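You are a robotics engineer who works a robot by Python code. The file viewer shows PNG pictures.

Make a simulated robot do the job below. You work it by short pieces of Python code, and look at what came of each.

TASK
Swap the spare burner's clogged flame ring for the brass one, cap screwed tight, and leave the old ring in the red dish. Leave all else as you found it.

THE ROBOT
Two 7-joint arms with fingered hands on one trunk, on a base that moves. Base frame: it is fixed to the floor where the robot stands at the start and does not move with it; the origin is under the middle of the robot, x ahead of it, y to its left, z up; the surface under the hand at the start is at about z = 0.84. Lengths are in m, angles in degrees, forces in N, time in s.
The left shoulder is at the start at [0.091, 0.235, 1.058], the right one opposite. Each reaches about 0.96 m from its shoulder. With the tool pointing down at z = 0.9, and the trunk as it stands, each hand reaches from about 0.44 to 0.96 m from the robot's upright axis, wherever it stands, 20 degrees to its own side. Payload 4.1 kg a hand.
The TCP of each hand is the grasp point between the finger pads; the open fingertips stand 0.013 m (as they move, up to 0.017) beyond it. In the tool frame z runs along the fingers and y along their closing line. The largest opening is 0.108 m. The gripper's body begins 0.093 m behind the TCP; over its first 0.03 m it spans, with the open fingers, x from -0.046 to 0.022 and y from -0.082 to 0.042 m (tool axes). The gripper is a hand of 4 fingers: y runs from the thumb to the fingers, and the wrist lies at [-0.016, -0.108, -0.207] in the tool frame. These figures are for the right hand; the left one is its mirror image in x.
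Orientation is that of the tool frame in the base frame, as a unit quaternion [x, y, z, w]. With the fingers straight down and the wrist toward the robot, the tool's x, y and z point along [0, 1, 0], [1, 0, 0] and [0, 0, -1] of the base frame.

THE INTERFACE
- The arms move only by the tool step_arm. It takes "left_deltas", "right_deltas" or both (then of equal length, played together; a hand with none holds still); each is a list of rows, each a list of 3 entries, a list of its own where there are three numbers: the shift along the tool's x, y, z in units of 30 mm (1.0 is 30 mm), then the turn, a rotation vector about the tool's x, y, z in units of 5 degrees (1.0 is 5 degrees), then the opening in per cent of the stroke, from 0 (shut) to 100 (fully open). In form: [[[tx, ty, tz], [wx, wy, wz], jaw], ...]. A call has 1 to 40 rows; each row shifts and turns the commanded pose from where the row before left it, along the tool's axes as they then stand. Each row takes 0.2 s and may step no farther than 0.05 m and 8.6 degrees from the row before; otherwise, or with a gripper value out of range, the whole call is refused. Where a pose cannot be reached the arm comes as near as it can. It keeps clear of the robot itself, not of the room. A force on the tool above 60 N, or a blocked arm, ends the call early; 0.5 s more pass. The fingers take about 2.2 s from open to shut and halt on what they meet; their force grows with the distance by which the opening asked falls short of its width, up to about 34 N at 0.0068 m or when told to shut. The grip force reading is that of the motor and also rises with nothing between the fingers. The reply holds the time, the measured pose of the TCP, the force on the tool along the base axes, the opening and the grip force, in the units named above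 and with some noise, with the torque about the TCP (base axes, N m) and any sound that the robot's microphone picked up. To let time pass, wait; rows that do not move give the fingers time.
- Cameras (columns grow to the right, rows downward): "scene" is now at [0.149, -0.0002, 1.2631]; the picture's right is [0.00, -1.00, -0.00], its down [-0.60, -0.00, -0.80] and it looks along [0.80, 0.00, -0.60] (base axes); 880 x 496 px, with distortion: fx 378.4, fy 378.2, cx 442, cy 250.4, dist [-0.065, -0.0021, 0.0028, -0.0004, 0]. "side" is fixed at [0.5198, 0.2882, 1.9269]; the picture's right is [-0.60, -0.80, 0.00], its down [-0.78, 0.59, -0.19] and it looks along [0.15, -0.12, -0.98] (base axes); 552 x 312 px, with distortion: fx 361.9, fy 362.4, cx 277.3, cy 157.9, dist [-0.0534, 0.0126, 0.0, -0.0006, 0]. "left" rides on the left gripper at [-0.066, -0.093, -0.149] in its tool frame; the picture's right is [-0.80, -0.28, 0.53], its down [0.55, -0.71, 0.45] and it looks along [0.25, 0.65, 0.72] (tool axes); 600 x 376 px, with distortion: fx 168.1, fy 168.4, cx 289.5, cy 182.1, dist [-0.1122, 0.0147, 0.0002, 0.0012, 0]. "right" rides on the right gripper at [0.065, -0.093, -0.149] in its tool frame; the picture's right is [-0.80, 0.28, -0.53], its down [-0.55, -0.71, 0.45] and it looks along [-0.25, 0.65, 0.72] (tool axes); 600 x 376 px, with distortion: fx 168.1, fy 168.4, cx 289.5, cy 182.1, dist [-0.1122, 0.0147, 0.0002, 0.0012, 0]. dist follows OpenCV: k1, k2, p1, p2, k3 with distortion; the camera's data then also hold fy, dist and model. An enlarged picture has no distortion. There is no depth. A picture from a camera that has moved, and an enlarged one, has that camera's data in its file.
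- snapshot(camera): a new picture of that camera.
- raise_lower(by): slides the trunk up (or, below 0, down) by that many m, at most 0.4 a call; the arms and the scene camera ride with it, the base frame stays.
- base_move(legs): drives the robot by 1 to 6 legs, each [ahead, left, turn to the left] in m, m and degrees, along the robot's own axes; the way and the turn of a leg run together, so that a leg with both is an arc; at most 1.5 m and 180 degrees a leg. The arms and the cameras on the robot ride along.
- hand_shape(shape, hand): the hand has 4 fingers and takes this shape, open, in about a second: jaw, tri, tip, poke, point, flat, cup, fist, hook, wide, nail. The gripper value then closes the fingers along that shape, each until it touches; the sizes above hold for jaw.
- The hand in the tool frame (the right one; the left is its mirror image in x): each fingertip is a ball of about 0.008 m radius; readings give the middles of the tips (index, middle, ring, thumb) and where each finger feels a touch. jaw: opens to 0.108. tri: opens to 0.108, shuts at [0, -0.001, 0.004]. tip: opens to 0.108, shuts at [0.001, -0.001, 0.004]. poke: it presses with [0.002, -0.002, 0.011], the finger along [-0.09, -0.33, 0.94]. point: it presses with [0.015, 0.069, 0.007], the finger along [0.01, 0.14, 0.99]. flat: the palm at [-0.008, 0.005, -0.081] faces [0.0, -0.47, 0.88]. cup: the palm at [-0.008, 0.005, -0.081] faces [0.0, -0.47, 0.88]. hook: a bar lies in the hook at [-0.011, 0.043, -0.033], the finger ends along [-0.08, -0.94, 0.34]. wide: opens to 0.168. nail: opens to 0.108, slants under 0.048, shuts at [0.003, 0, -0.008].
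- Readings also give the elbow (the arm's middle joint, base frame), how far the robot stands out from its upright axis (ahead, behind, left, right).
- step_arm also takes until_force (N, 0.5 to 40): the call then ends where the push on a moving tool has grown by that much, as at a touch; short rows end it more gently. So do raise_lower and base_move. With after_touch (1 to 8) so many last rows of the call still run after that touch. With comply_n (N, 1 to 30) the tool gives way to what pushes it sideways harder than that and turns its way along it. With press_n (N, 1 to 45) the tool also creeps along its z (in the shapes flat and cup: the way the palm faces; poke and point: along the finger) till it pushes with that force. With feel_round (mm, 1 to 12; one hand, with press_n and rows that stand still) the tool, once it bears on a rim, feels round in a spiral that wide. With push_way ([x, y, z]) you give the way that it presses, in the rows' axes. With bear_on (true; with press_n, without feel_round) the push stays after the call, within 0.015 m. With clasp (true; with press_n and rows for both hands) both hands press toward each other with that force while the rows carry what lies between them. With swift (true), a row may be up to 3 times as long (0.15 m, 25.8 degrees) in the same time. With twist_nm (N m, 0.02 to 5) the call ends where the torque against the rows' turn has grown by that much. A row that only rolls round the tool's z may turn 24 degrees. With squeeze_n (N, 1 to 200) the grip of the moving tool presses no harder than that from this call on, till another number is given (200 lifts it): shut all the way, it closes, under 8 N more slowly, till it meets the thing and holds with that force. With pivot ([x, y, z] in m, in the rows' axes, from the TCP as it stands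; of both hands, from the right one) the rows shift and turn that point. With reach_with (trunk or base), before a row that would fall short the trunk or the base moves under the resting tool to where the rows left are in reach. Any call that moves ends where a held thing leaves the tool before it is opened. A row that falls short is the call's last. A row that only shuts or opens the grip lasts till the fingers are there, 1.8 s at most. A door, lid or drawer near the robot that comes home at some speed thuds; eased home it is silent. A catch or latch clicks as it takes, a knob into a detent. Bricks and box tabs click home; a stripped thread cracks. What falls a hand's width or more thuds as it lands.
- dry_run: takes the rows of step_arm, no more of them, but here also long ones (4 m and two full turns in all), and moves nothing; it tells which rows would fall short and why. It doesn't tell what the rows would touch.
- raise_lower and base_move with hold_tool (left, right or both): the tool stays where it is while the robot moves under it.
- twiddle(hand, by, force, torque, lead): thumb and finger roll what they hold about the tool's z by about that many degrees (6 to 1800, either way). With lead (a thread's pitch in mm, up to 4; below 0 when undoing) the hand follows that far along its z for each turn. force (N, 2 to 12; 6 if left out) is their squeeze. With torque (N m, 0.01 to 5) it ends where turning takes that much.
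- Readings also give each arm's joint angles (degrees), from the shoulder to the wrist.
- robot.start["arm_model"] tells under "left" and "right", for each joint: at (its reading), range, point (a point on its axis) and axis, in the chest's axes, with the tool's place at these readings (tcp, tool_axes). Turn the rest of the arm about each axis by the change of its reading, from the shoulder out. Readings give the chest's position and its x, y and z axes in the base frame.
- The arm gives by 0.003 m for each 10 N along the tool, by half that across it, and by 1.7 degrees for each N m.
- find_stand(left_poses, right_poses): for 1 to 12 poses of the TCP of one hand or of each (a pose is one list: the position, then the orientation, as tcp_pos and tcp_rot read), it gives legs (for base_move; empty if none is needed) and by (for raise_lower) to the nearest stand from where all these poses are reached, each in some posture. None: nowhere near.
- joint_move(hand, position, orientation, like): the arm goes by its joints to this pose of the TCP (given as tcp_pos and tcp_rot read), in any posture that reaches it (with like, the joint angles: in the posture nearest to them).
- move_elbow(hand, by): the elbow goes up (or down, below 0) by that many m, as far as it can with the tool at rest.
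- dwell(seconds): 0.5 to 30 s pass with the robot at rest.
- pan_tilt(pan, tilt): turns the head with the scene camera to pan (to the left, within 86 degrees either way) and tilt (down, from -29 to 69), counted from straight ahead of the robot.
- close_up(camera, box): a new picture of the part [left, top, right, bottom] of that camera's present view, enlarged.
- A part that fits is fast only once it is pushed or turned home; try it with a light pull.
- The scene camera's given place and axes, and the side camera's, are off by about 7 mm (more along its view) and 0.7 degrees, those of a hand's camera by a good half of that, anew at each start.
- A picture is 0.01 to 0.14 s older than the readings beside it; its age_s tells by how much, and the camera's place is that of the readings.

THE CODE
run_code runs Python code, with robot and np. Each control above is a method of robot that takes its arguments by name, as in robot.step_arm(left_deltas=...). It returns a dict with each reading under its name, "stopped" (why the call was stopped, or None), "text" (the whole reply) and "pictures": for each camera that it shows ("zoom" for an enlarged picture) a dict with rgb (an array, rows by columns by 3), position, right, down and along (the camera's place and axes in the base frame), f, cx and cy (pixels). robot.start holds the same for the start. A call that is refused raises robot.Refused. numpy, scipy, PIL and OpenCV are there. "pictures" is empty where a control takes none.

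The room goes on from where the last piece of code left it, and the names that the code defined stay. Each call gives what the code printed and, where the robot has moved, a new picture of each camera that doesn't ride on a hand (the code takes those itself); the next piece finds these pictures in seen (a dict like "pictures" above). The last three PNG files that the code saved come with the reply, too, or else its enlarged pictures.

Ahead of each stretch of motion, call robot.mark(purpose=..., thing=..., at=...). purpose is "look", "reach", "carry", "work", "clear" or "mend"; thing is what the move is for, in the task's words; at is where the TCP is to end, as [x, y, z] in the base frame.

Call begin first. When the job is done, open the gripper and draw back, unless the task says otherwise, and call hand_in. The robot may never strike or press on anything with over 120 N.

Request:
begin()

```text
The code runs in /workdir/runs/start0.
t: 0.0
left_tcp_pos: [0.5949, 0.2145, 1.0611]
left_tcp_rot: [0.707, 0.707, -0.001, -0.001]
left_ft_force: [-0.2, 0.5, 0.7]
left_ft_torque: [0.02, -0.04, 0.0]
left_grip_width: 0.1078
left_grip_force: 0.1
left_shape: jaw
left_fingertips: [[-0.0092, 0.0605, 0.0032], [0.0098, 0.0622, 0.0041], [0.0276, 0.0618, 0.0004], [0.0073, -0.0612, 0.0015]]
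left_joint angles: [71.9, 59.3, -30.9, 125.2, 70.8, -109.2, 68.2]
left_elbow: [0.3783, 0.4891, 1.0666]
right_tcp_pos: [0.6256, -0.273, 1.0966]
right_tcp_rot: [0.707, 0.707, 0.0, -0.001]
right_ft_force: [0.6, 1.0, 0.4]
right_ft_torque: [0.03, 0.0, 0.0]
right_grip_width: 0.1076
right_grip_force: 0.1
right_shape: jaw
right_fingertips: [[0.009, 0.0613, 0.0048], [-0.0102, 0.0616, 0.0034], [-0.028, 0.0623, -0.0002], [-0.0069, -0.0612, 0.0015]]
right_joint angles: [82.0, 70.2, -37.9, 93.3, -103.3, 96.3, -142.2]
right_elbow: [0.3389, -0.518, 1.1374]
trunk travel left (down, up): [-0.55, 0.39]
robot x, y, heading: [-0.002, -0.0003, -0.1]
stands out: [0.707, 0.289, 0.568, 0.598]
chest position: [0.0048, -0.0006, 1.042]
chest axes: [[1.0, 0.0, -0.0042], [0.0, 1.0, 0.0003], [0.0042, -0.0003, 1.0]]
head pan, tilt: [0.1, 36.7]
at 0 s; pictures: scene, side
```

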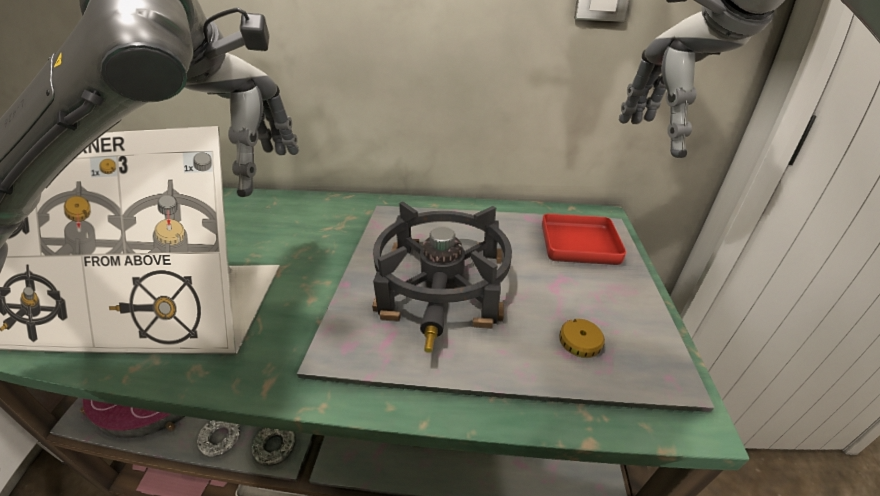

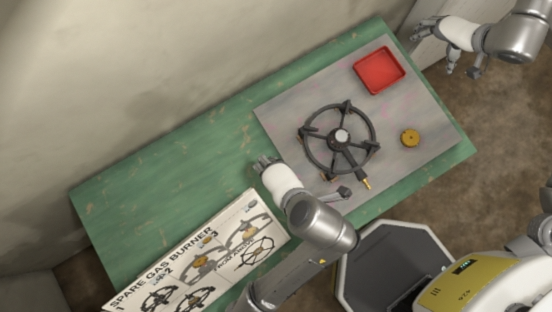

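```python
from PIL import Image
def save(p,name):
    Image.fromarray(np.asarray(p['rgb']).astype('uint8')).save(name)
r=robot.close_up(camera='scene',box=[360,190,530,360]); z1=r['pictures']['zoom']; save(z1,'a.png'); print(r['text'])
r=robot.close_up(camera='scene',box=[0,110,250,360]); z2=r['pictures']['zoom']; save(z2,'b.png')
r=robot.close_up(camera='side',box=[90,175,300,312]); z3=r['pictures']['zoom']; save(z3,'c.png')
print({k:(v if k!='rgb' else v.shape) for k,v in z1.items()})
print(robot.start.keys())
print(robot.start['arm_model'])
```

```text
2.90 times; it has an f, cx and cy of its own
{'position': array([ 1.4900e-01, -2.0000e-04,  1.2631e+00]), 'right': array([ 1.4e-03, -1.0e+00, -3.0e-04]), 'down': array([-6.012e-01, -6.000e-04, -7.991e-01]), 'along': array([ 0.7991,  0.0013, -0.6012]), 'f': 1099.0, 'cx': 430.9, 'cy': 176.8, 'age_s': 0.015, 'rgb': (497, 880, 3)}
dict_keys(['stopped', 'text', 't', 'left_tcp_pos', 'left_tcp_rot', 'left_ft_force', 'left_ft_torque', 'left_grip_width', 'left_grip_force', 'left_shape', 'left_fingertips', 'left_joint angles', 'left_elbow', 'right_tcp_pos', 'right_tcp_rot', 'right_ft_force', 'right_ft_torque', 'right_grip_width', 'right_grip_force', 'right_shape', 'right_fingertips', 'right_joint angles', 'right_elbow', 'trunk travel left (down, up)', 'robot x, y, heading', 'stands out', 'chest position', 'chest axes', 'head pan, tilt', 'pictures', 'arm_model'])
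{'left': {'at': [71.88, 59.32, -30.88, 125.18, 70.83, -109.23, 68.25], 'range': [[-66.0, 170.0], [-23.0, 147.0], [-147.0, 147.0], [2.0, 144.0], [-164.0, 164.0], [-115.0, 115.0], [-172.0, 172.0]], 'point': [[0.0656, 0.166, 0.0005], [0.0862, 0.2351, 0.0149], [0.1672, 0.3166, 0.0127], [0.3748, 0.4885, 0.0254], [0.4119, 0.4038, 0.0853], [0.4774, 0.2311, 0.2287], [0.5108, 0.2311, 0.185]], 'axis': [[0.0012, -0.9554, -0.2953], [0.3072, -0.2806, 0.9093], [-0.7049, -0.709, 0.0194], [0.391, -0.4112, -0.8234], [-0.0775, 0.8768, -0.4747], [-0.7379, -0.3706, -0.5641], [-0.6075, 0.0006, 0.7943]], 'slides': [False, False, False, False, False, False, False], 'tcp': [0.5871, 0.2148, 0.0225], 'tool_axes': [[0.0003, 1.0, -0.0005], [1.0, -0.0003, 0.0071], [0.0071, -0.0005, -1.0]]}, 'right': {'at': [82.0, 70.18, -37.91, 93.34, -103.35, 96.26, -142.23], 'range': [[-66.0, 170.0], [-23.0, 147.0], [-147.0, 147.0], [2.0, 144.0], [-164.0, 164.0], [-115.0, 115.0], [-172.0, 172.0]], 'point': [[0.0656, -0.1654, 0.0006], [0.0871, -0.2334, 0.0186], [0.1554, -0.3239, 0.0368], [0.3337, -0.5172, 0.0975], [0.4125, -0.4766, 0.1631], [0.5059, -0.2884, 0.2655], [0.5393, -0.2884, 0.2218]], 'axis': [[-0.0012, -0.9553, 0.2958], [-0.1352, -0.2929, -0.9465], [0.5954, -0.7876, 0.1587], [-0.5418, -0.2477, 0.8032], [0.5576, 0.6091, 0.564], [-0.4869, 0.7902, -0.3721], [0.6075, 0.0003, -0.7943]], 'slides': [False, False, False, False, False, False, False], 'tcp': [0.6156, -0.2721, 0.0593], 'tool_axes': [[-0.0005, 1.0, -0.0001], [1.0, 0.0005, 0.0072], [0.0072, -0.0001, -1.0]]}}
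at 0 s; pictures: a.png, b.png, c.png
```

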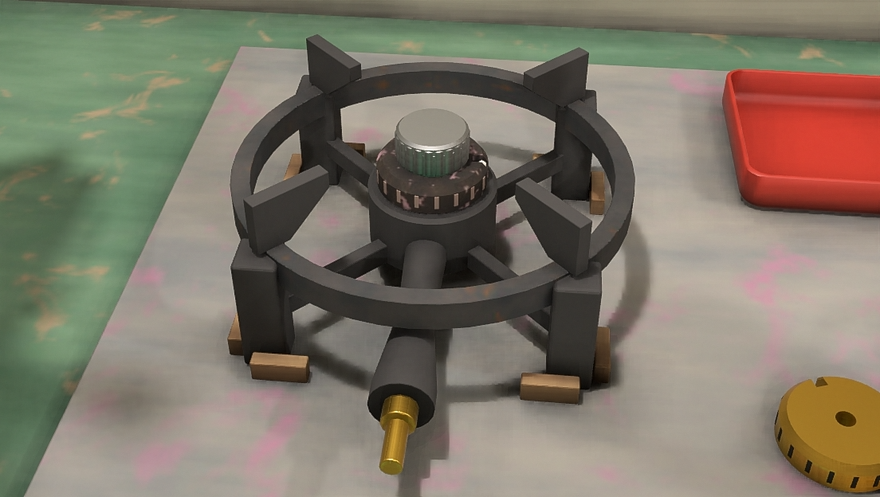

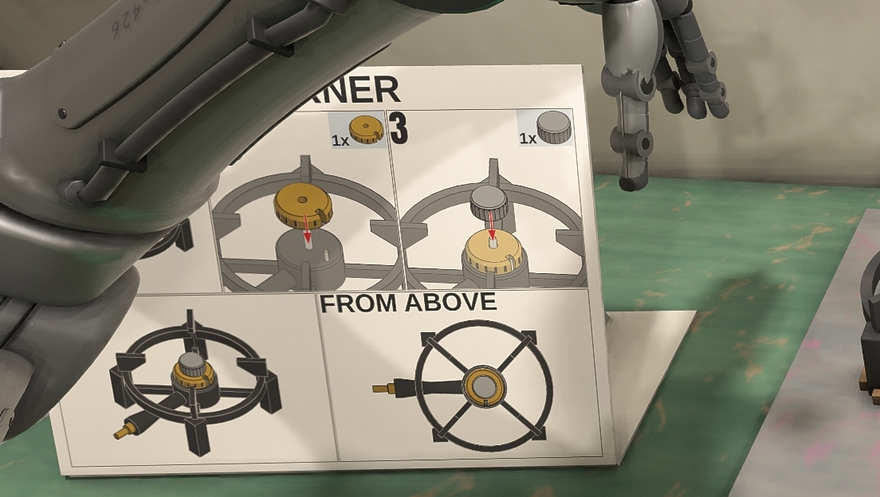

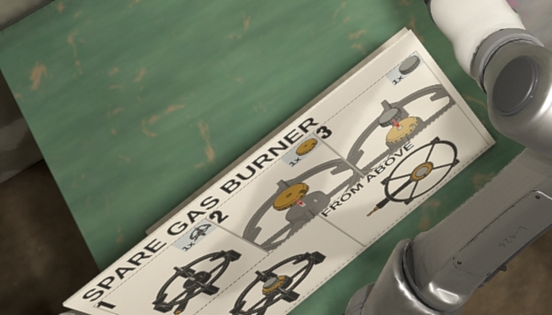

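```python
r=robot.close_up(camera='scene',box=[405,215,480,290]); zb=r['pictures']['zoom']; save(zb,'a.png'); print(r['text'])
r=robot.close_up(camera='scene',box=[545,300,620,375]); zr=r['pictures']['zoom']; save(zr,'b.png')
r=robot.close_up(camera='scene',box=[35,155,220,260]); z3=r['pictures']['zoom']; save(z3,'c.png')
```

```text
6.62 times; it has an f, cx and cy of its own
at 0 s; pictures: a.png, b.png, c.png
```

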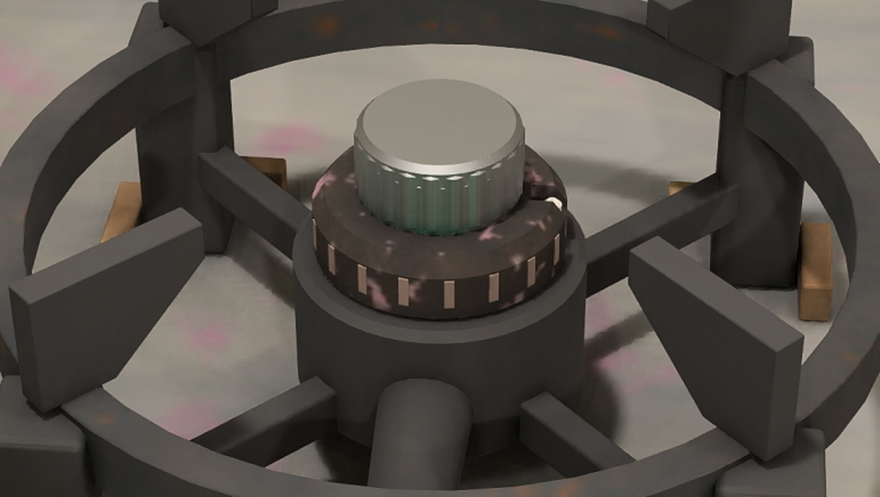

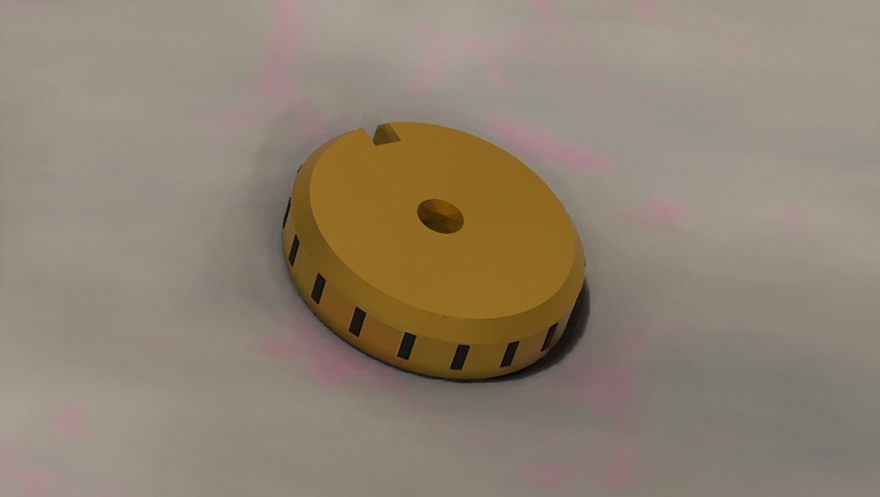

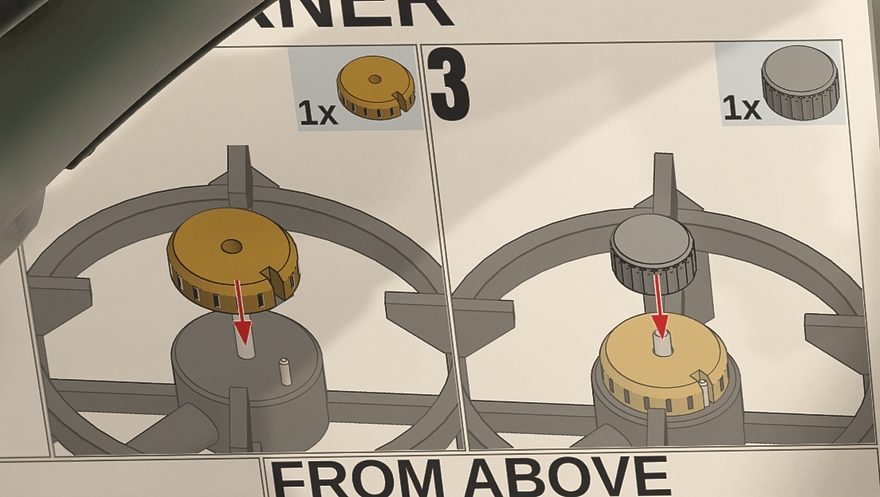

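```python
r=robot.close_up(camera='side',box=[295,105,390,175]); sb=r['pictures']['zoom']; save(sb,'a.png'); print(r['text'])
r=robot.close_up(camera='side',box=[370,105,450,165]); sr=r['pictures']['zoom']; save(sr,'b.png')
r=robot.close_up(camera='scene',box=[100,265,220,350]); z3=r['pictures']['zoom']; save(z3,'c.png')
```

```text
4.47 times; it has an f, cx and cy of its own
at 0 s; pictures: a.png, b.png, c.png
```

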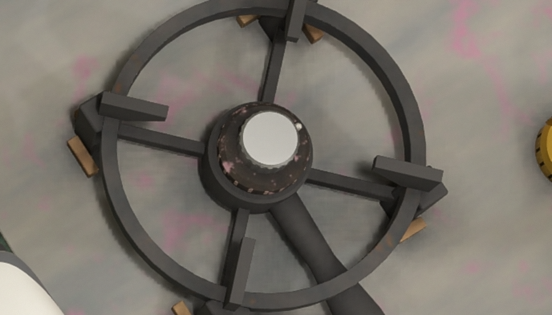

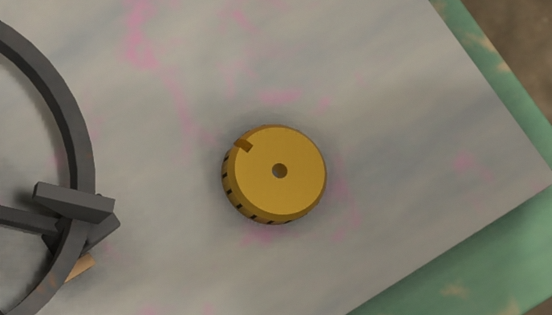

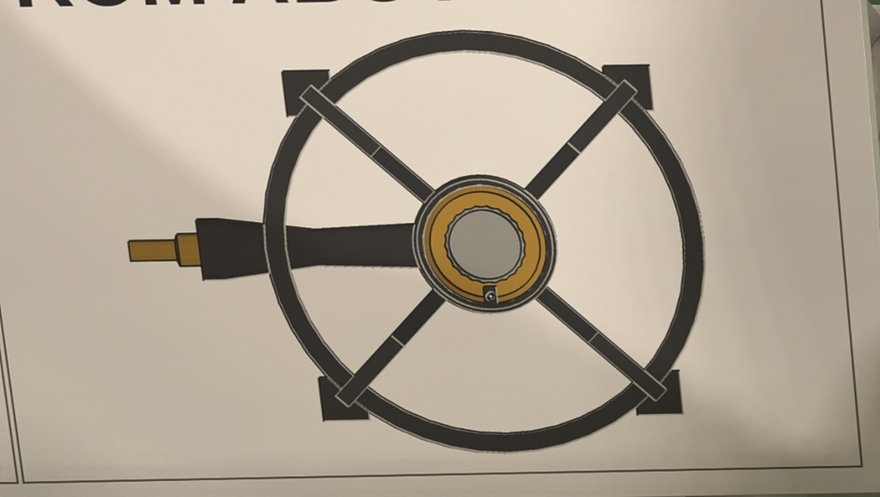

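```python
import cv2
from scipy.spatial.transform import Rotation as R
np.set_printoptions(precision=4,suppress=True,linewidth=160)
def ray(p,u,v):
    f=p['f']; fy=p.get('fy',f)
    if 'dist' in p and p['dist'] is not None:
        K=np.array([[f,0,p['cx']],[0,fy,p['cy']],[0,0,1.]])
        xy=cv2.undistortPointsIter(np.array([[[u,v]]],float),K,np.array(p['dist'],float),None,None,(3,100,1e-10))[0,0]
    else: xy=((u-p['cx'])/f,(v-p['cy'])/fy)
    d=xy[0]*np.array(p['right'])+xy[1]*np.array(p['down'])+np.array(p['along'])
    return np.array(p['position'],float),d/np.linalg.norm(d)
def onz(p,u,v,z):
    o,d=ray(p,u,v); return o+d*(z-o[2])/d[2]
def tri(*obs):
    A=np.zeros((3,3));b=np.zeros(3);rs=[ray(*o) for o in obs]
    for o,d in rs:
        M=np.eye(3)-np.outer(d,d);A+=M;b+=M@o
    x=np.linalg.solve(A,b)
    return x,[round(float(np.linalg.norm(np.cross(x-o,d))),4) for o,d in rs]
def proj(p,X):
    X=np.atleast_2d(X)-np.array(p['position'])
    c=np.stack([X@np.array(p['right']),X@np.array(p['down']),X@np.array(p['along'])],1)
    x=c[:,0]/c[:,2];y=c[:,1]/c[:,2]
    if 'dist' in p and p['dist'] is not None:
        k1,k2,p1,p2,k3=p['dist'];r2=x*x+y*y;s=1+k1*r2+k2*r2*r2+k3*r2**3
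        x,y=x*s+2*p1*x*y+p2*(r2+2*x*x),y*s+p1*(r2+2*y*y)+2*p2*x*y
    return np.stack([p['cx']+p['f']*x,p['cy']+p.get('fy',p['f'])*y],1)
print('cap top',tri((zb,440,122),(sb,270,138)))
print('pin top',tri((zb,553,203),(sb,299,126)))
print('ring hole',tri((zr,440,216),(sr,279.5,170.5)))
print('ring notch inner',tri((zr,388,142),(sr,250,149)))
S0=robot.start['pictures']['scene'];D0=robot.start['pictures']['side']
print({k:v for k,v in S0.items() if k!='rgb'})
print('mat FR',tri((S0,713,407),(D0,469,140)))
print('mat BL',tri((S0,376,206),(D0,254,108)))
print('dish',tri((S0,583,238),(D0,379,71)))
r=robot.snapshot(camera='right');hr0=r['pictures']['right'];save(hr0,'a.png')
r=robot.snapshot(camera='left');hl0=r['pictures']['left'];save(hl0,'b.png')
print({k:v for k,v in hr0.items() if k!='rgb'})
```

```text
cap top (array([ 0.6155, -0.0049,  0.9462]), [0.005, 0.005])
pin top (array([ 0.6126, -0.0308,  0.9258]), [0.0051, 0.0051])
ring hole (array([ 0.4922, -0.1974,  0.8647]), [0.004, 0.004])
ring notch inner (array([ 0.5124, -0.1919,  0.8654]), [0.004, 0.004])
{'position': array([ 0.149 , -0.0002,  1.2631]), 'right': array([ 0.0014, -1.    , -0.0003]), 'down': array([-0.6012, -0.0006, -0.7991]), 'along': array([ 0.7991,  0.0013, -0.6012]), 'f': 378.4, 'cx': 442.0, 'cy': 250.4, 'fy': 378.2, 'dist': array([-0.065 , -0.0021,  0.0028, -0.0004,  0.    ]), 'model': 'radial', 'age_s': 0.015}
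mat FR (array([ 0.3796, -0.333 ,  0.8595]), [0.0101, 0.0101])
mat BL (array([0.8537, 0.1331, 0.8567]), [0.0098, 0.0098])
dish (array([ 0.7163, -0.2612,  0.8661]), [0.0016, 0.0016])
{'position': array([ 0.5316, -0.2074,  1.2454]), 'right': array([ 0.2847, -0.798 ,  0.5313]), 'down': array([-0.7058, -0.5495, -0.4472]), 'along': array([ 0.6487, -0.2477, -0.7196]), 'f': 168.1, 'cx': 289.5, 'cy': 182.1, 'fy': 168.4, 'dist': array([-0.1122,  0.0147,  0.0002,  0.0012,  0.    ]), 'model': 'radial', 'age_s': 0.035}
at 0 s; pictures: a.png, b.png
```

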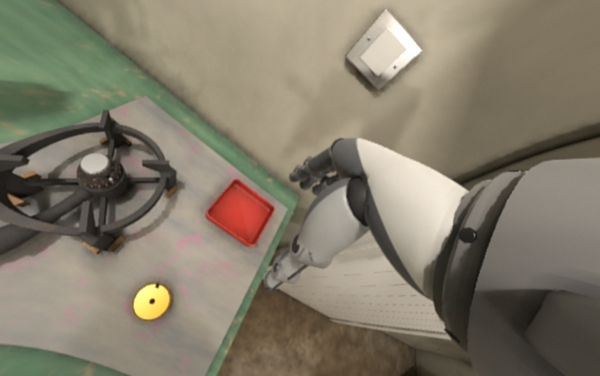

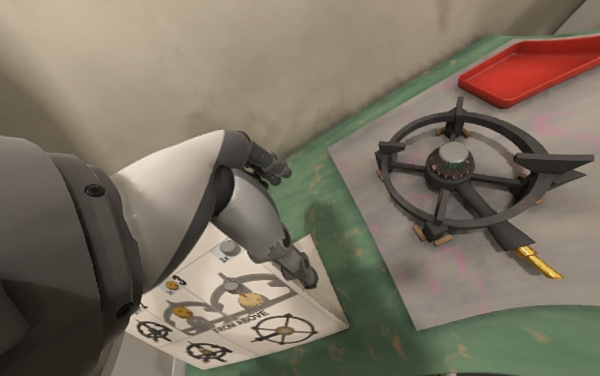

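```python
r=robot.close_up(camera='right',box=[55,135,145,215]); hrb=r['pictures']['zoom']; save(hrb,'a.png'); print(r['text'])
r=robot.close_up(camera='right',box=[115,270,195,335]); hrr=r['pictures']['zoom']; save(hrr,'b.png')
r=robot.close_up(camera='left',box=[405,125,495,200]); hlb=r['pictures']['zoom']; save(hlb,'c.png')
for p in (hrb,hrr,hlb): print({k:v for k,v in p.items() if k!='rgb'})
```

```text
3.71 times; it has an f, cx and cy of its own
{'position': array([ 0.5316, -0.2074,  1.2454]), 'right': array([ 0.2847, -0.798 ,  0.5313]), 'down': array([-0.7058, -0.5495, -0.4472]), 'along': array([ 0.6487, -0.2477, -0.7196]), 'f': 623.6, 'cx': 1150.6, 'cy': 222.3, 'age_s': 0.035}
{'position': array([ 0.5316, -0.2074,  1.2454]), 'right': array([ 0.2847, -0.798 ,  0.5313]), 'down': array([-0.7058, -0.5495, -0.4472]), 'along': array([ 0.6487, -0.2477, -0.7196]), 'f': 644.7, 'cx': 919.3, 'cy': -362.0, 'age_s': 0.035}
{'position': array([0.5027, 0.1474, 1.2076]), 'right': array([-0.2833, -0.7972, -0.5331]), 'down': array([-0.7057,  0.5497, -0.4471]), 'along': array([ 0.6495,  0.2496, -0.7183]), 'f': 695.3, 'cx': -469.9, 'cy': 287.9, 'age_s': 0.036}
at 0 s; pictures: a.png, b.png, c.png
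```

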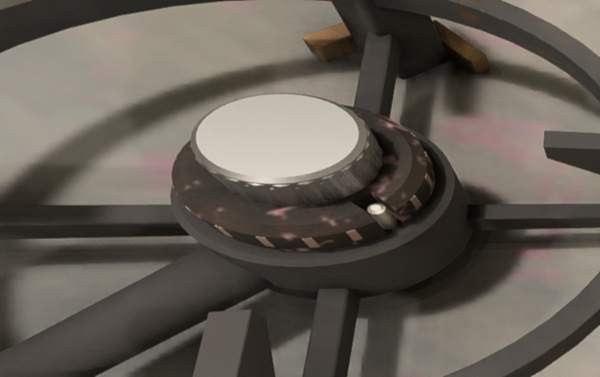

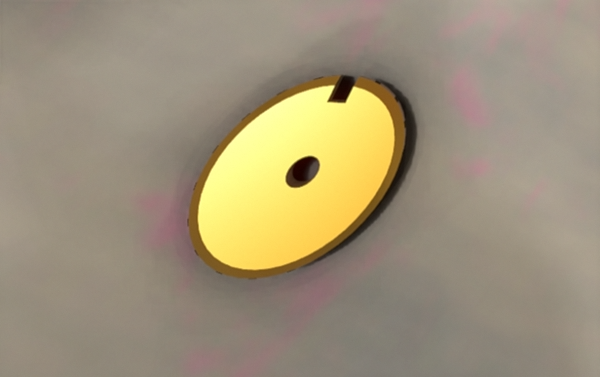

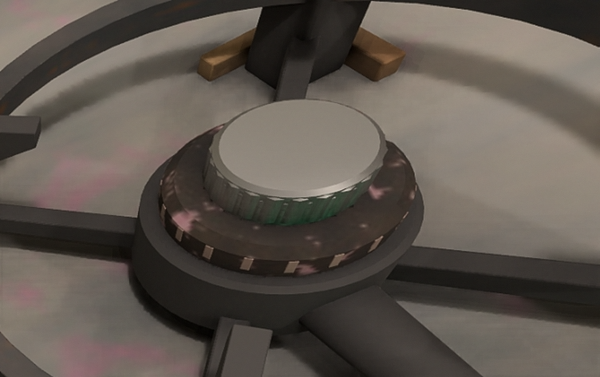

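```python
st=robot.start
def tips(r,h):
    Rm=R.from_quat(r[h+'_tcp_rot']).as_matrix()
    return np.array(r[h+'_tcp_pos'])+np.array(r[h+'_fingertips'])@Rm.T
def overlay(p,pts,name,rad=None,scale=1):
    im=np.ascontiguousarray(np.asarray(p['rgb']).astype('uint8')).copy()
    if scale!=1: im=cv2.resize(im,None,fx=scale,fy=scale,interpolation=cv2.INTER_CUBIC)
    pts=np.atleast_2d(pts)
    uv=proj(p,pts)
    for X,(u,v) in zip(pts,uv):
        u=(u+.5)*scale-.5;v=(v+.5)*scale-.5
        if abs(u)>1e4 or abs(v)>1e4: continue
        cv2.circle(im,(int(round(u*16)),int(round(v*16))),16,(0,255,0),-1,cv2.LINE_AA,4)
        if rad:
            d=(X-p['position'])@p['along']
            cv2.circle(im,(int(round(u*16)),int(round(v*16))),int(16*scale*rad*p['f']/d),(255,0,0),1,cv2.LINE_AA,4)
    Image.fromarray(im).save(name)
zl=robot.close_up(camera='scene',box=[215,115,315,205])['pictures']['zoom']; overlay(zl,tips(st,'left'),'a.png',0.008)
zrr=robot.close_up(camera='scene',box=[605,80,705,170])['pictures']['zoom']; overlay(zrr,tips(st,'right'),'b.png',0.008)
hrf=robot.close_up(camera='right',box=[230,150,370,300])['pictures']['zoom']; overlay(hrf,tips(st,'right'),'c.png',0.008)
print(proj(zl,tips(st,'left')),proj(zrr,tips(st,'right')),proj(hrf,tips(st,'right')))
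print(tri((zb,440,122),(sb,270,138),(hrb,278,137),(hlb,298,147)))
print(tri((hrb,278,137),(hlb,298,147)))
print(tri((zr,440,216),(sr,279.5,170.5),(hrr,303,171)))
```

```text
[[623.6468 211.8285]
 [555.6373 212.5844]
 [485.0183 199.8505]
 [371.6926 420.2638]] [[268.8241 245.0724]
 [338.4838 239.7878]
 [405.3408 226.0456]
 [556.1091 402.8421]] [[286.3441  59.9738]
 [313.7073  76.8968]
 [340.912   89.9136]
 [239.3074 300.1991]]
(array([ 0.6084, -0.0065,  0.9495]), [0.0063, 0.0082, 0.0036, 0.0053])
(array([ 0.6042, -0.0092,  0.951 ]), [0.0003, 0.0003])
(array([ 0.4874, -0.1938,  0.8719]), [0.004, 0.0065, 0.0042])
at 0 s; pictures: a.png, b.png, c.png
```

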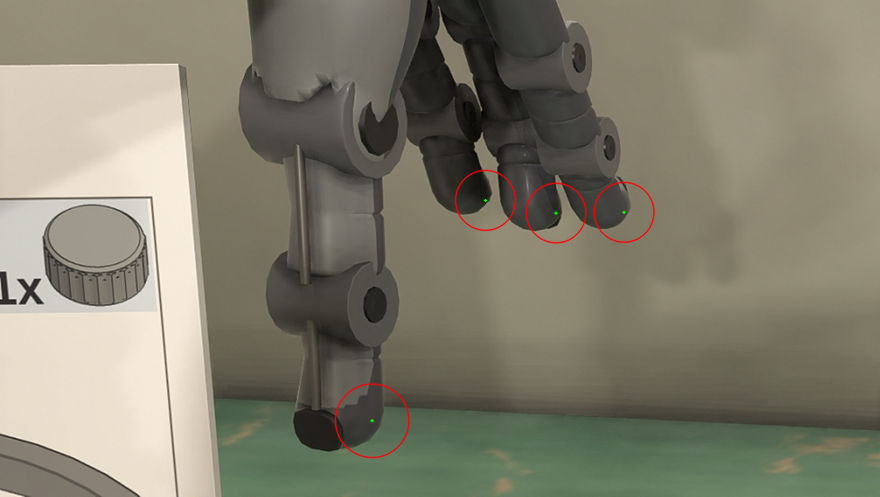

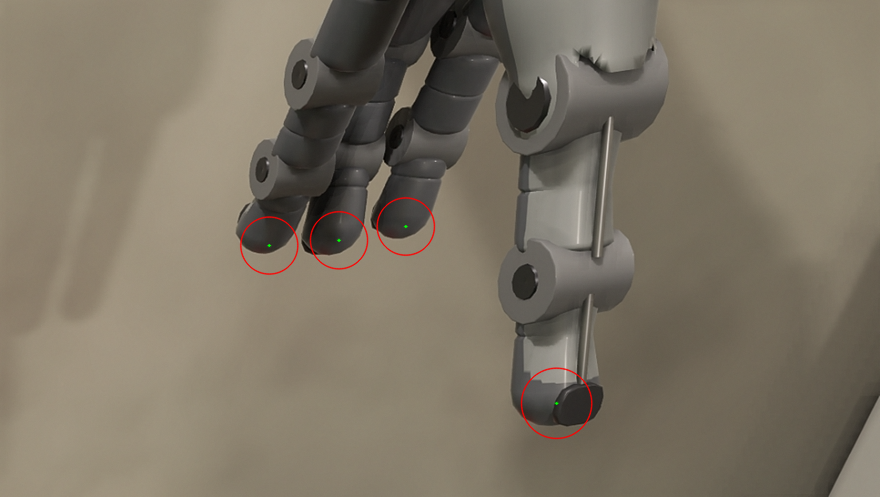

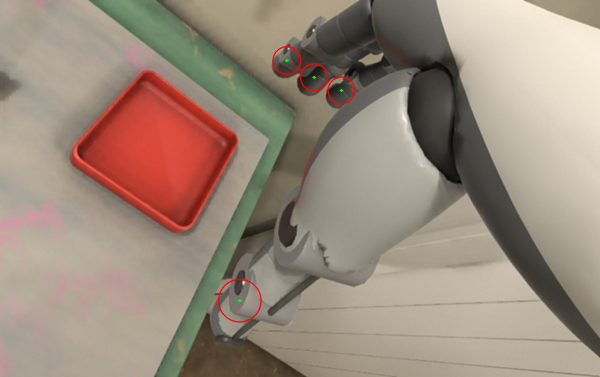

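```python
def cu(cam,box): return robot.close_up(camera=cam,box=box)['pictures']['zoom']
def up(p,name,s=2):
    im=np.asarray(p['rgb']).astype('uint8'); Image.fromarray(cv2.resize(im,None,fx=s,fy=s,interpolation=cv2.INTER_CUBIC)).save(name)
sB=cu('side',[280,92,400,198]); up(sB,'a.png')
hrB=cu('right',[40,95,200,265]); up(hrB,'b.png')
hlB=cu('left',[365,85,545,255]); up(hlB,'c.png')
```

```text
at 0 s; pictures: a.png, b.png, c.png
```

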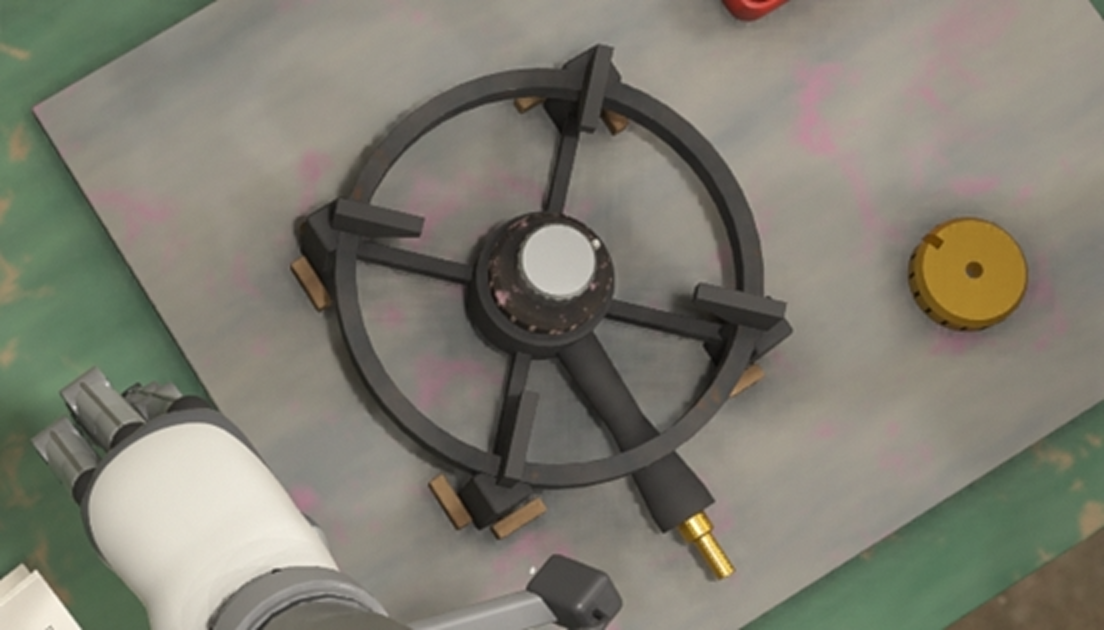

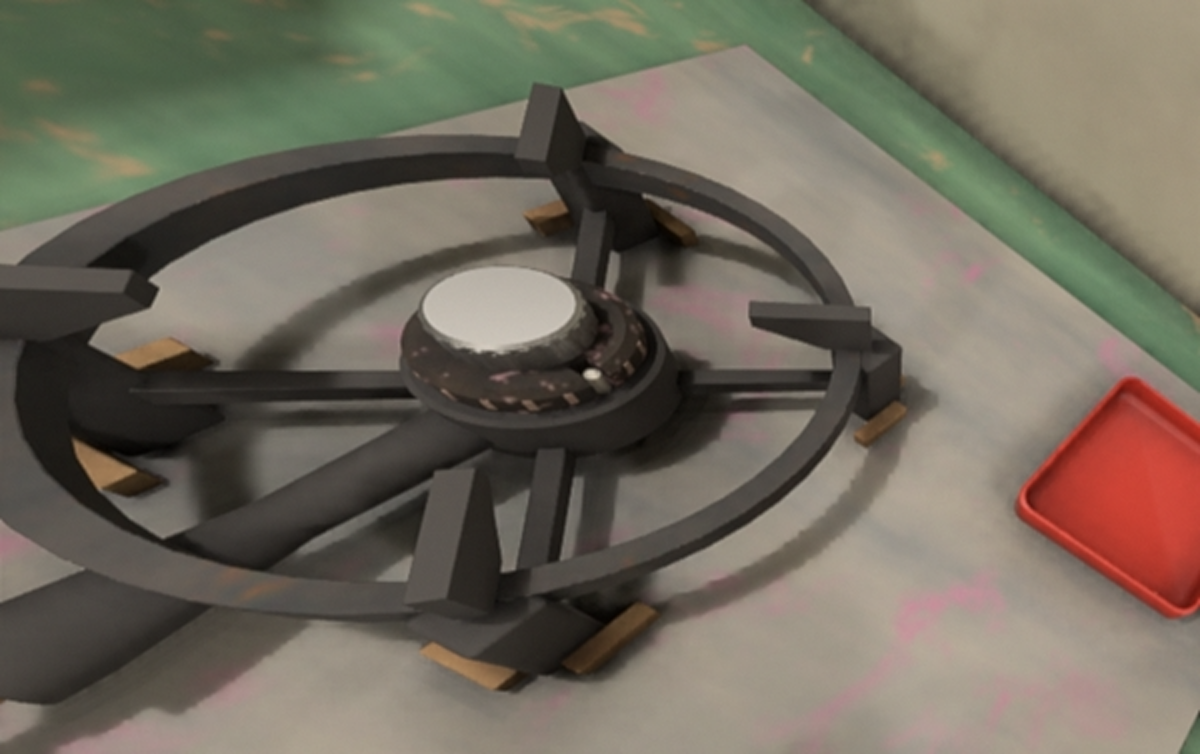

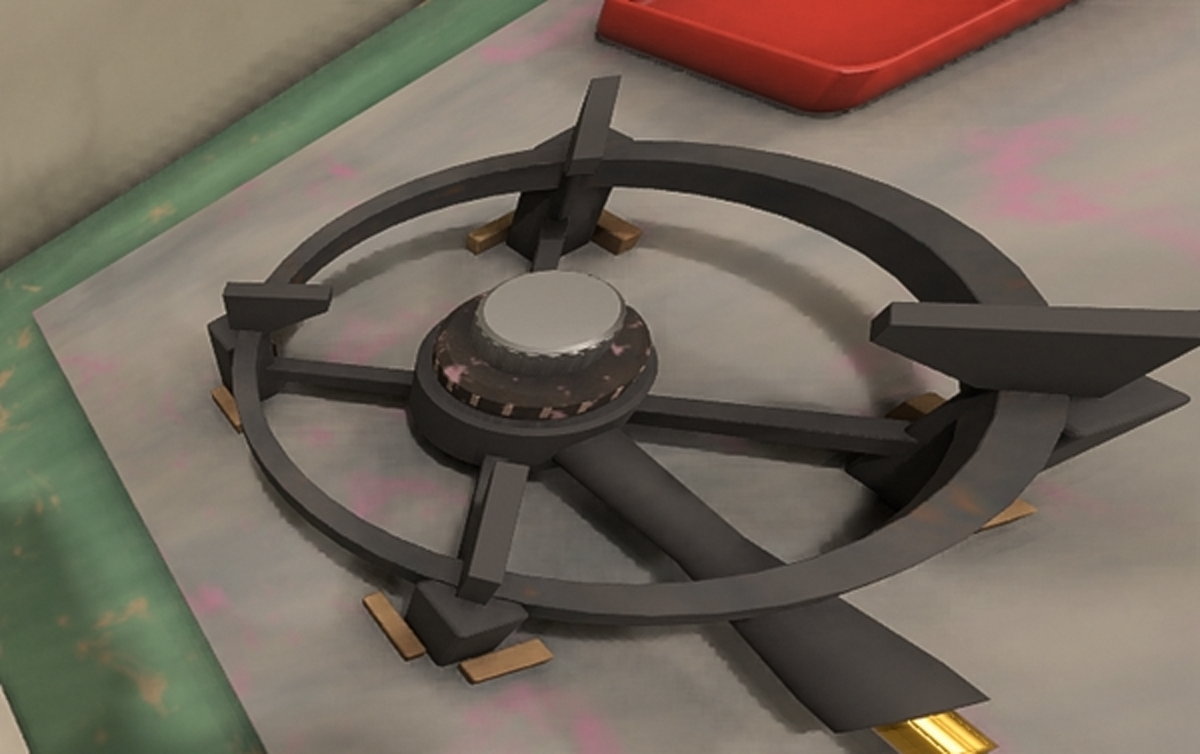

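```python
from scipy.optimize import least_squares
def h(u,v): return ((u+.5)/2-.5,(v+.5)/2-.5)
obs=[]  # (cam,pic,name,u,v,sigma)
def add(cam,p,d,s=1.5,half=False):
    for k,(u,v) in d.items():
        if half: u,v=h(u,v)
        obs.append((cam,p,k,u,v,s))
add('scene',z1,dict(FLo=(312,37),FLi=(355,68),FRo=(583,50),FRi=(529,76),matBL=(240,46)))
add('scene',zb,dict(NLi=(192,215),NLo=(19,294),NRi=(645,243),NRo=(789,342),cap=(440,122),pin=(553,203)),2.5)
add('scene',zr,dict(hole=(440,216),notch=(388,142)),2.5)
add('side',sB,dict(FLo=(337,207),FLi=(423,225),FRo=(604,46),FRi=(589,130),NLo=(514,477),NLi=(531,393),NRo=(784,310),NRi=(699,292),matBL=(34,108)),1.0,True)
add('side',sb,dict(cap=(270,138),pin=(299,126)),1);add('side',sr,dict(hole=(279.5,170.5),notch=(250,149)),1)
add('right',hrB,dict(FLo=(547,85),FLi=(531,159),FRo=(869,314),FRi=(751,309),NLi=(128,280),NRo=(427,600),NRi=(455,470),matBL=(745,45)),1.2,True)
add('right',hrb,dict(cap=(278,137),pin=(376,209)),1.5);add('right',hrr,dict(hole=(303,171),notch=(337,101)),1.5)
add('left',hlB,dict(FLo=(226,289),FLi=(322,292),FRo=(606,77),FRi=(580,172),NLo=(484,580),NLi=(513,461),NRi=(890,313),matBL=(33,313)),1.2,True)
add('left',hlb,dict(cap=(298,147)),1.5)
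add('scene',S0,dict(matFR=(713,407),matFL=(299,375)),1.5); add('side',D0,dict(matFR=(469,140)),2.5); add('left',hl0,dict(matFL=(416,330)),1.5)
known={}
for i,X in enumerate(tips(st,'left')): known['L%d'%i]=X
for i,X in enumerate(tips(st,'right')): known['R%d'%i]=X
add('scene',zl,dict(L0=(600,200),L1=(530,200),L2=(458,186),L3=(348,412)),7)
add('scene',zrr,dict(R0=(270,226),R1=(335,226),R2=(402,210),R3=(547,393)),7)
cams=['scene','side','left','right']
def corr(p,e):
    # e: shift (3) and turn (3) in the camera's own axes
    A=np.stack([p['right'],p['down'],p['along']],1)
    U,_,Vt=np.linalg.svd(A);A=U@Vt
    q=dict(p);q['position']=np.array(p['position'])+A@e[:3]
    B=A@R.from_rotvec(e[3:]).as_matrix()
    q['right'],q['down'],q['along']=B.T
    return q
def BA(verbose=True):
    names=sorted({o[2] for o in obs if o[2] not in known})
    X0=[tri(*[(o[1],o[3],o[4]) for o in obs if o[2]==n])[0] for n in names]
    x0=np.r_[np.zeros(24),np.ravel(X0)]
    def res(x):
        E={c:x[6*i:6*i+6] for i,c in enumerate(cams)};P=dict(zip(names,x[24:].reshape(-1,3)));P.update(known)
        out=[]
        for c,p,n,u,v,s in obs: out+=list((proj(corr(p,E[c]),P[n])[0]-[u,v])/s)
        for c in cams:
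            k=1 if c in('scene','side') else .55
            out+=list(E[c][:3]/(np.array([.004,.004,.006])*k))+list(E[c][3:]/np.radians(.45*k))
        zs=[P[n][2] for n in('FLo','FLi','FRo','FRi','NLo','NLi','NRo','NRi')];out+=list((np.array(zs)-np.mean(zs))/.0005)
        zs=[P[n][2] for n in('matBL','matFR','matFL')];out+=list((np.array(zs)-np.mean(zs))/.001)
        return np.array(out)
    s=least_squares(res,x0,x_scale=.01,loss='soft_l1')
    x=s.x;E={c:x[6*i:6*i+6] for i,c in enumerate(cams)};P=dict(zip(names,x[24:].reshape(-1,3)))
    C=np.linalg.inv(s.jac.T@s.jac);sd=np.sqrt(np.diag(C))[24:].reshape(-1,3)
    if verbose:
        print('cost',s.cost,len(s.fun))
        for c in cams: print(c,E[c][:3],np.degrees(E[c][3:]))
        for n,d in zip(names,sd): print(n,P[n],d)
        rr=s.fun[:2*len(obs)].reshape(-1,2)
        print([(o[0],o[2],np.round(q,1)) for o,q in zip(obs,rr) if np.abs(q).max()>1.5])
    return E,P
E,P=BA()
```

```text
cost 23.76333666859243 153
scene [0.0046 0.001  0.0045] [-0.1067 -0.0299  0.0293]
side [0.0018 0.0016 0.0031] [-0.4346 -0.0051  0.0467]
left [-0.0044  0.0026  0.0031] [-0.0504 -0.1402  0.0361]
right [-0.0003 -0.002  -0.0003] [-0.0663  0.046   0.0055]
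FLi [0.6596 0.0373 0.9512] [0.0028 0.001  0.0019]
FLo [0.6907 0.0632 0.9513] [0.003  0.001  0.0019]
FRi [ 0.6497 -0.055   0.9509] [0.0028 0.0011 0.0019]
FRo [ 0.6757 -0.0873  0.9515] [0.0029 0.001  0.0019]
NLi [0.5665 0.0465 0.9517] [0.0024 0.001  0.0019]
NLo [0.5402 0.0785 0.9516] [0.0022 0.0011 0.0019]
NRi [ 0.5568 -0.0461  0.9516] [0.0023 0.0009 0.0019]
NRo [ 0.5255 -0.072   0.9514] [0.0022 0.001  0.0019]
cap [ 0.607  -0.0046  0.9468] [0.0025 0.0009 0.0019]
hole [ 0.4839 -0.192   0.8713] [0.0021 0.0014 0.0026]
matBL [0.8457 0.1352 0.8545] [0.0041 0.0014 0.0028]
matFL [0.4321 0.1766 0.854 ] [0.0025 0.0024 0.003 ]
matFR [ 0.3816 -0.3256  0.8543] [0.0028 0.0035 0.003 ]
notch [ 0.504  -0.187   0.8712] [0.0022 0.0014 0.0026]
pin [ 0.6051 -0.0301  0.9264] [0.0025 0.0009 0.002 ]
[('scene', 'FLi', array([-0.2, -1.6])), ('left', 'FLi', array([2.3, 0.4])), ('left', 'FRi', array([ 1.6, -4.7])), ('side', 'matFR', array([-2.5, -0.3]))]
at 0 s; pictures: none, as the robot has not moved
```

```python
def circ(c,r,z,n=72): 
    a=np.linspace(0,2*np.pi,n+1); return np.stack([c[0]+r*np.cos(a),c[1]+r*np.sin(a),np.full(n+1,z)],1)
def draw(p,curves,name,scale=1):
    im=np.ascontiguousarray(np.asarray(p['rgb']).astype('uint8')).copy()
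    if scale!=1: im=cv2.resize(im,None,fx=scale,fy=scale,interpolation=cv2.INTER_CUBIC)
    cols=[(0,255,0),(255,0,0),(0,200,255),(255,255,0),(255,0,255),(255,255,255)]
    for i,c in enumerate(curves):
        uv=(proj(p,c)+.5)*scale-.5
        cv2.polylines(im,[np.round(uv*16).astype(np.int32)],False,cols[i%6],1,cv2.LINE_AA,4)
    Image.fromarray(im).save(name)
c=P['cap'];b=P['hole']
czb=corr(zb,E['scene']);czr=corr(zr,E['scene'])
draw(czb,[circ(c,.017,.9468),circ(c,.019,.927),circ(c,.029,.923),circ(c,.029,.911),circ(c,.0335,.910)],'a.png',1.5)
draw(czr,[circ(b,.026,.8713),circ(b,.029,.867),circ(b,.029,.8545),circ(b,.0045,.8713)],'b.png',1.5)
cS=corr(S0,E['scene']);cD=corr(D0,E['side'])
print('leaf top R',tri((cS,218,126),(cD,251,187)),'bottom R',tri((cS,235,352),(cD,290,238)))
zd=cu('scene',[530,200,640,275]);save(zd,'c.png')
sd_=cu('side',[345,40,415,100])
for n,a,bb in [('FL',(543,214),(353,65)),('FR',(611,217),(385,45)),('NR',(626,255),(406,74)),('NL',(547,252),(374,95))]:
    print(n,tri((cS,*a),(cD,*bb)))
d=P['notch']-P['hole'];print('notch az',np.degrees(np.arctan2(d[1],d[0])),np.hypot(*d[:2]));d=P['pin']-P['cap'];print('pin az',np.degrees(np.arctan2(d[1],d[0])),np.hypot(*d[:2]))
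for n in('FLi','FRi','NLi','NRi'):
    d=P[n]-P['cap'];print(n,np.degrees(np.arctan2(d[1],d[0])),np.hypot(*d[:2]))
```

```text
leaf top R (array([0.6236, 0.2829, 1.1051]), [0.001, 0.001]) bottom R (array([0.4694, 0.2778, 0.8471]), [0.0003, 0.0003])
FL (array([ 0.7674, -0.1957,  0.8819]), [0.0007, 0.0007])
FR (array([ 0.7592, -0.3235,  0.8805]), [0.0028, 0.0028])
NR (array([ 0.6463, -0.3118,  0.877 ]), [0.0005, 0.0005])
NL (array([ 0.6534, -0.182 ,  0.879 ]), [0.003, 0.003])
notch az 14.006856423477714 0.020709567623170923
pin az -94.34602312146991 0.02555890267505252
FLi 38.56970380529046 0.06717321061673989
FRi -49.806154430400596 0.06604391393870981
NLi 128.46910955520707 0.0651841221376091
NRi -140.40572829380653 0.06515312238005017
at 0 s; pictures: a.png, b.png, c.png
```

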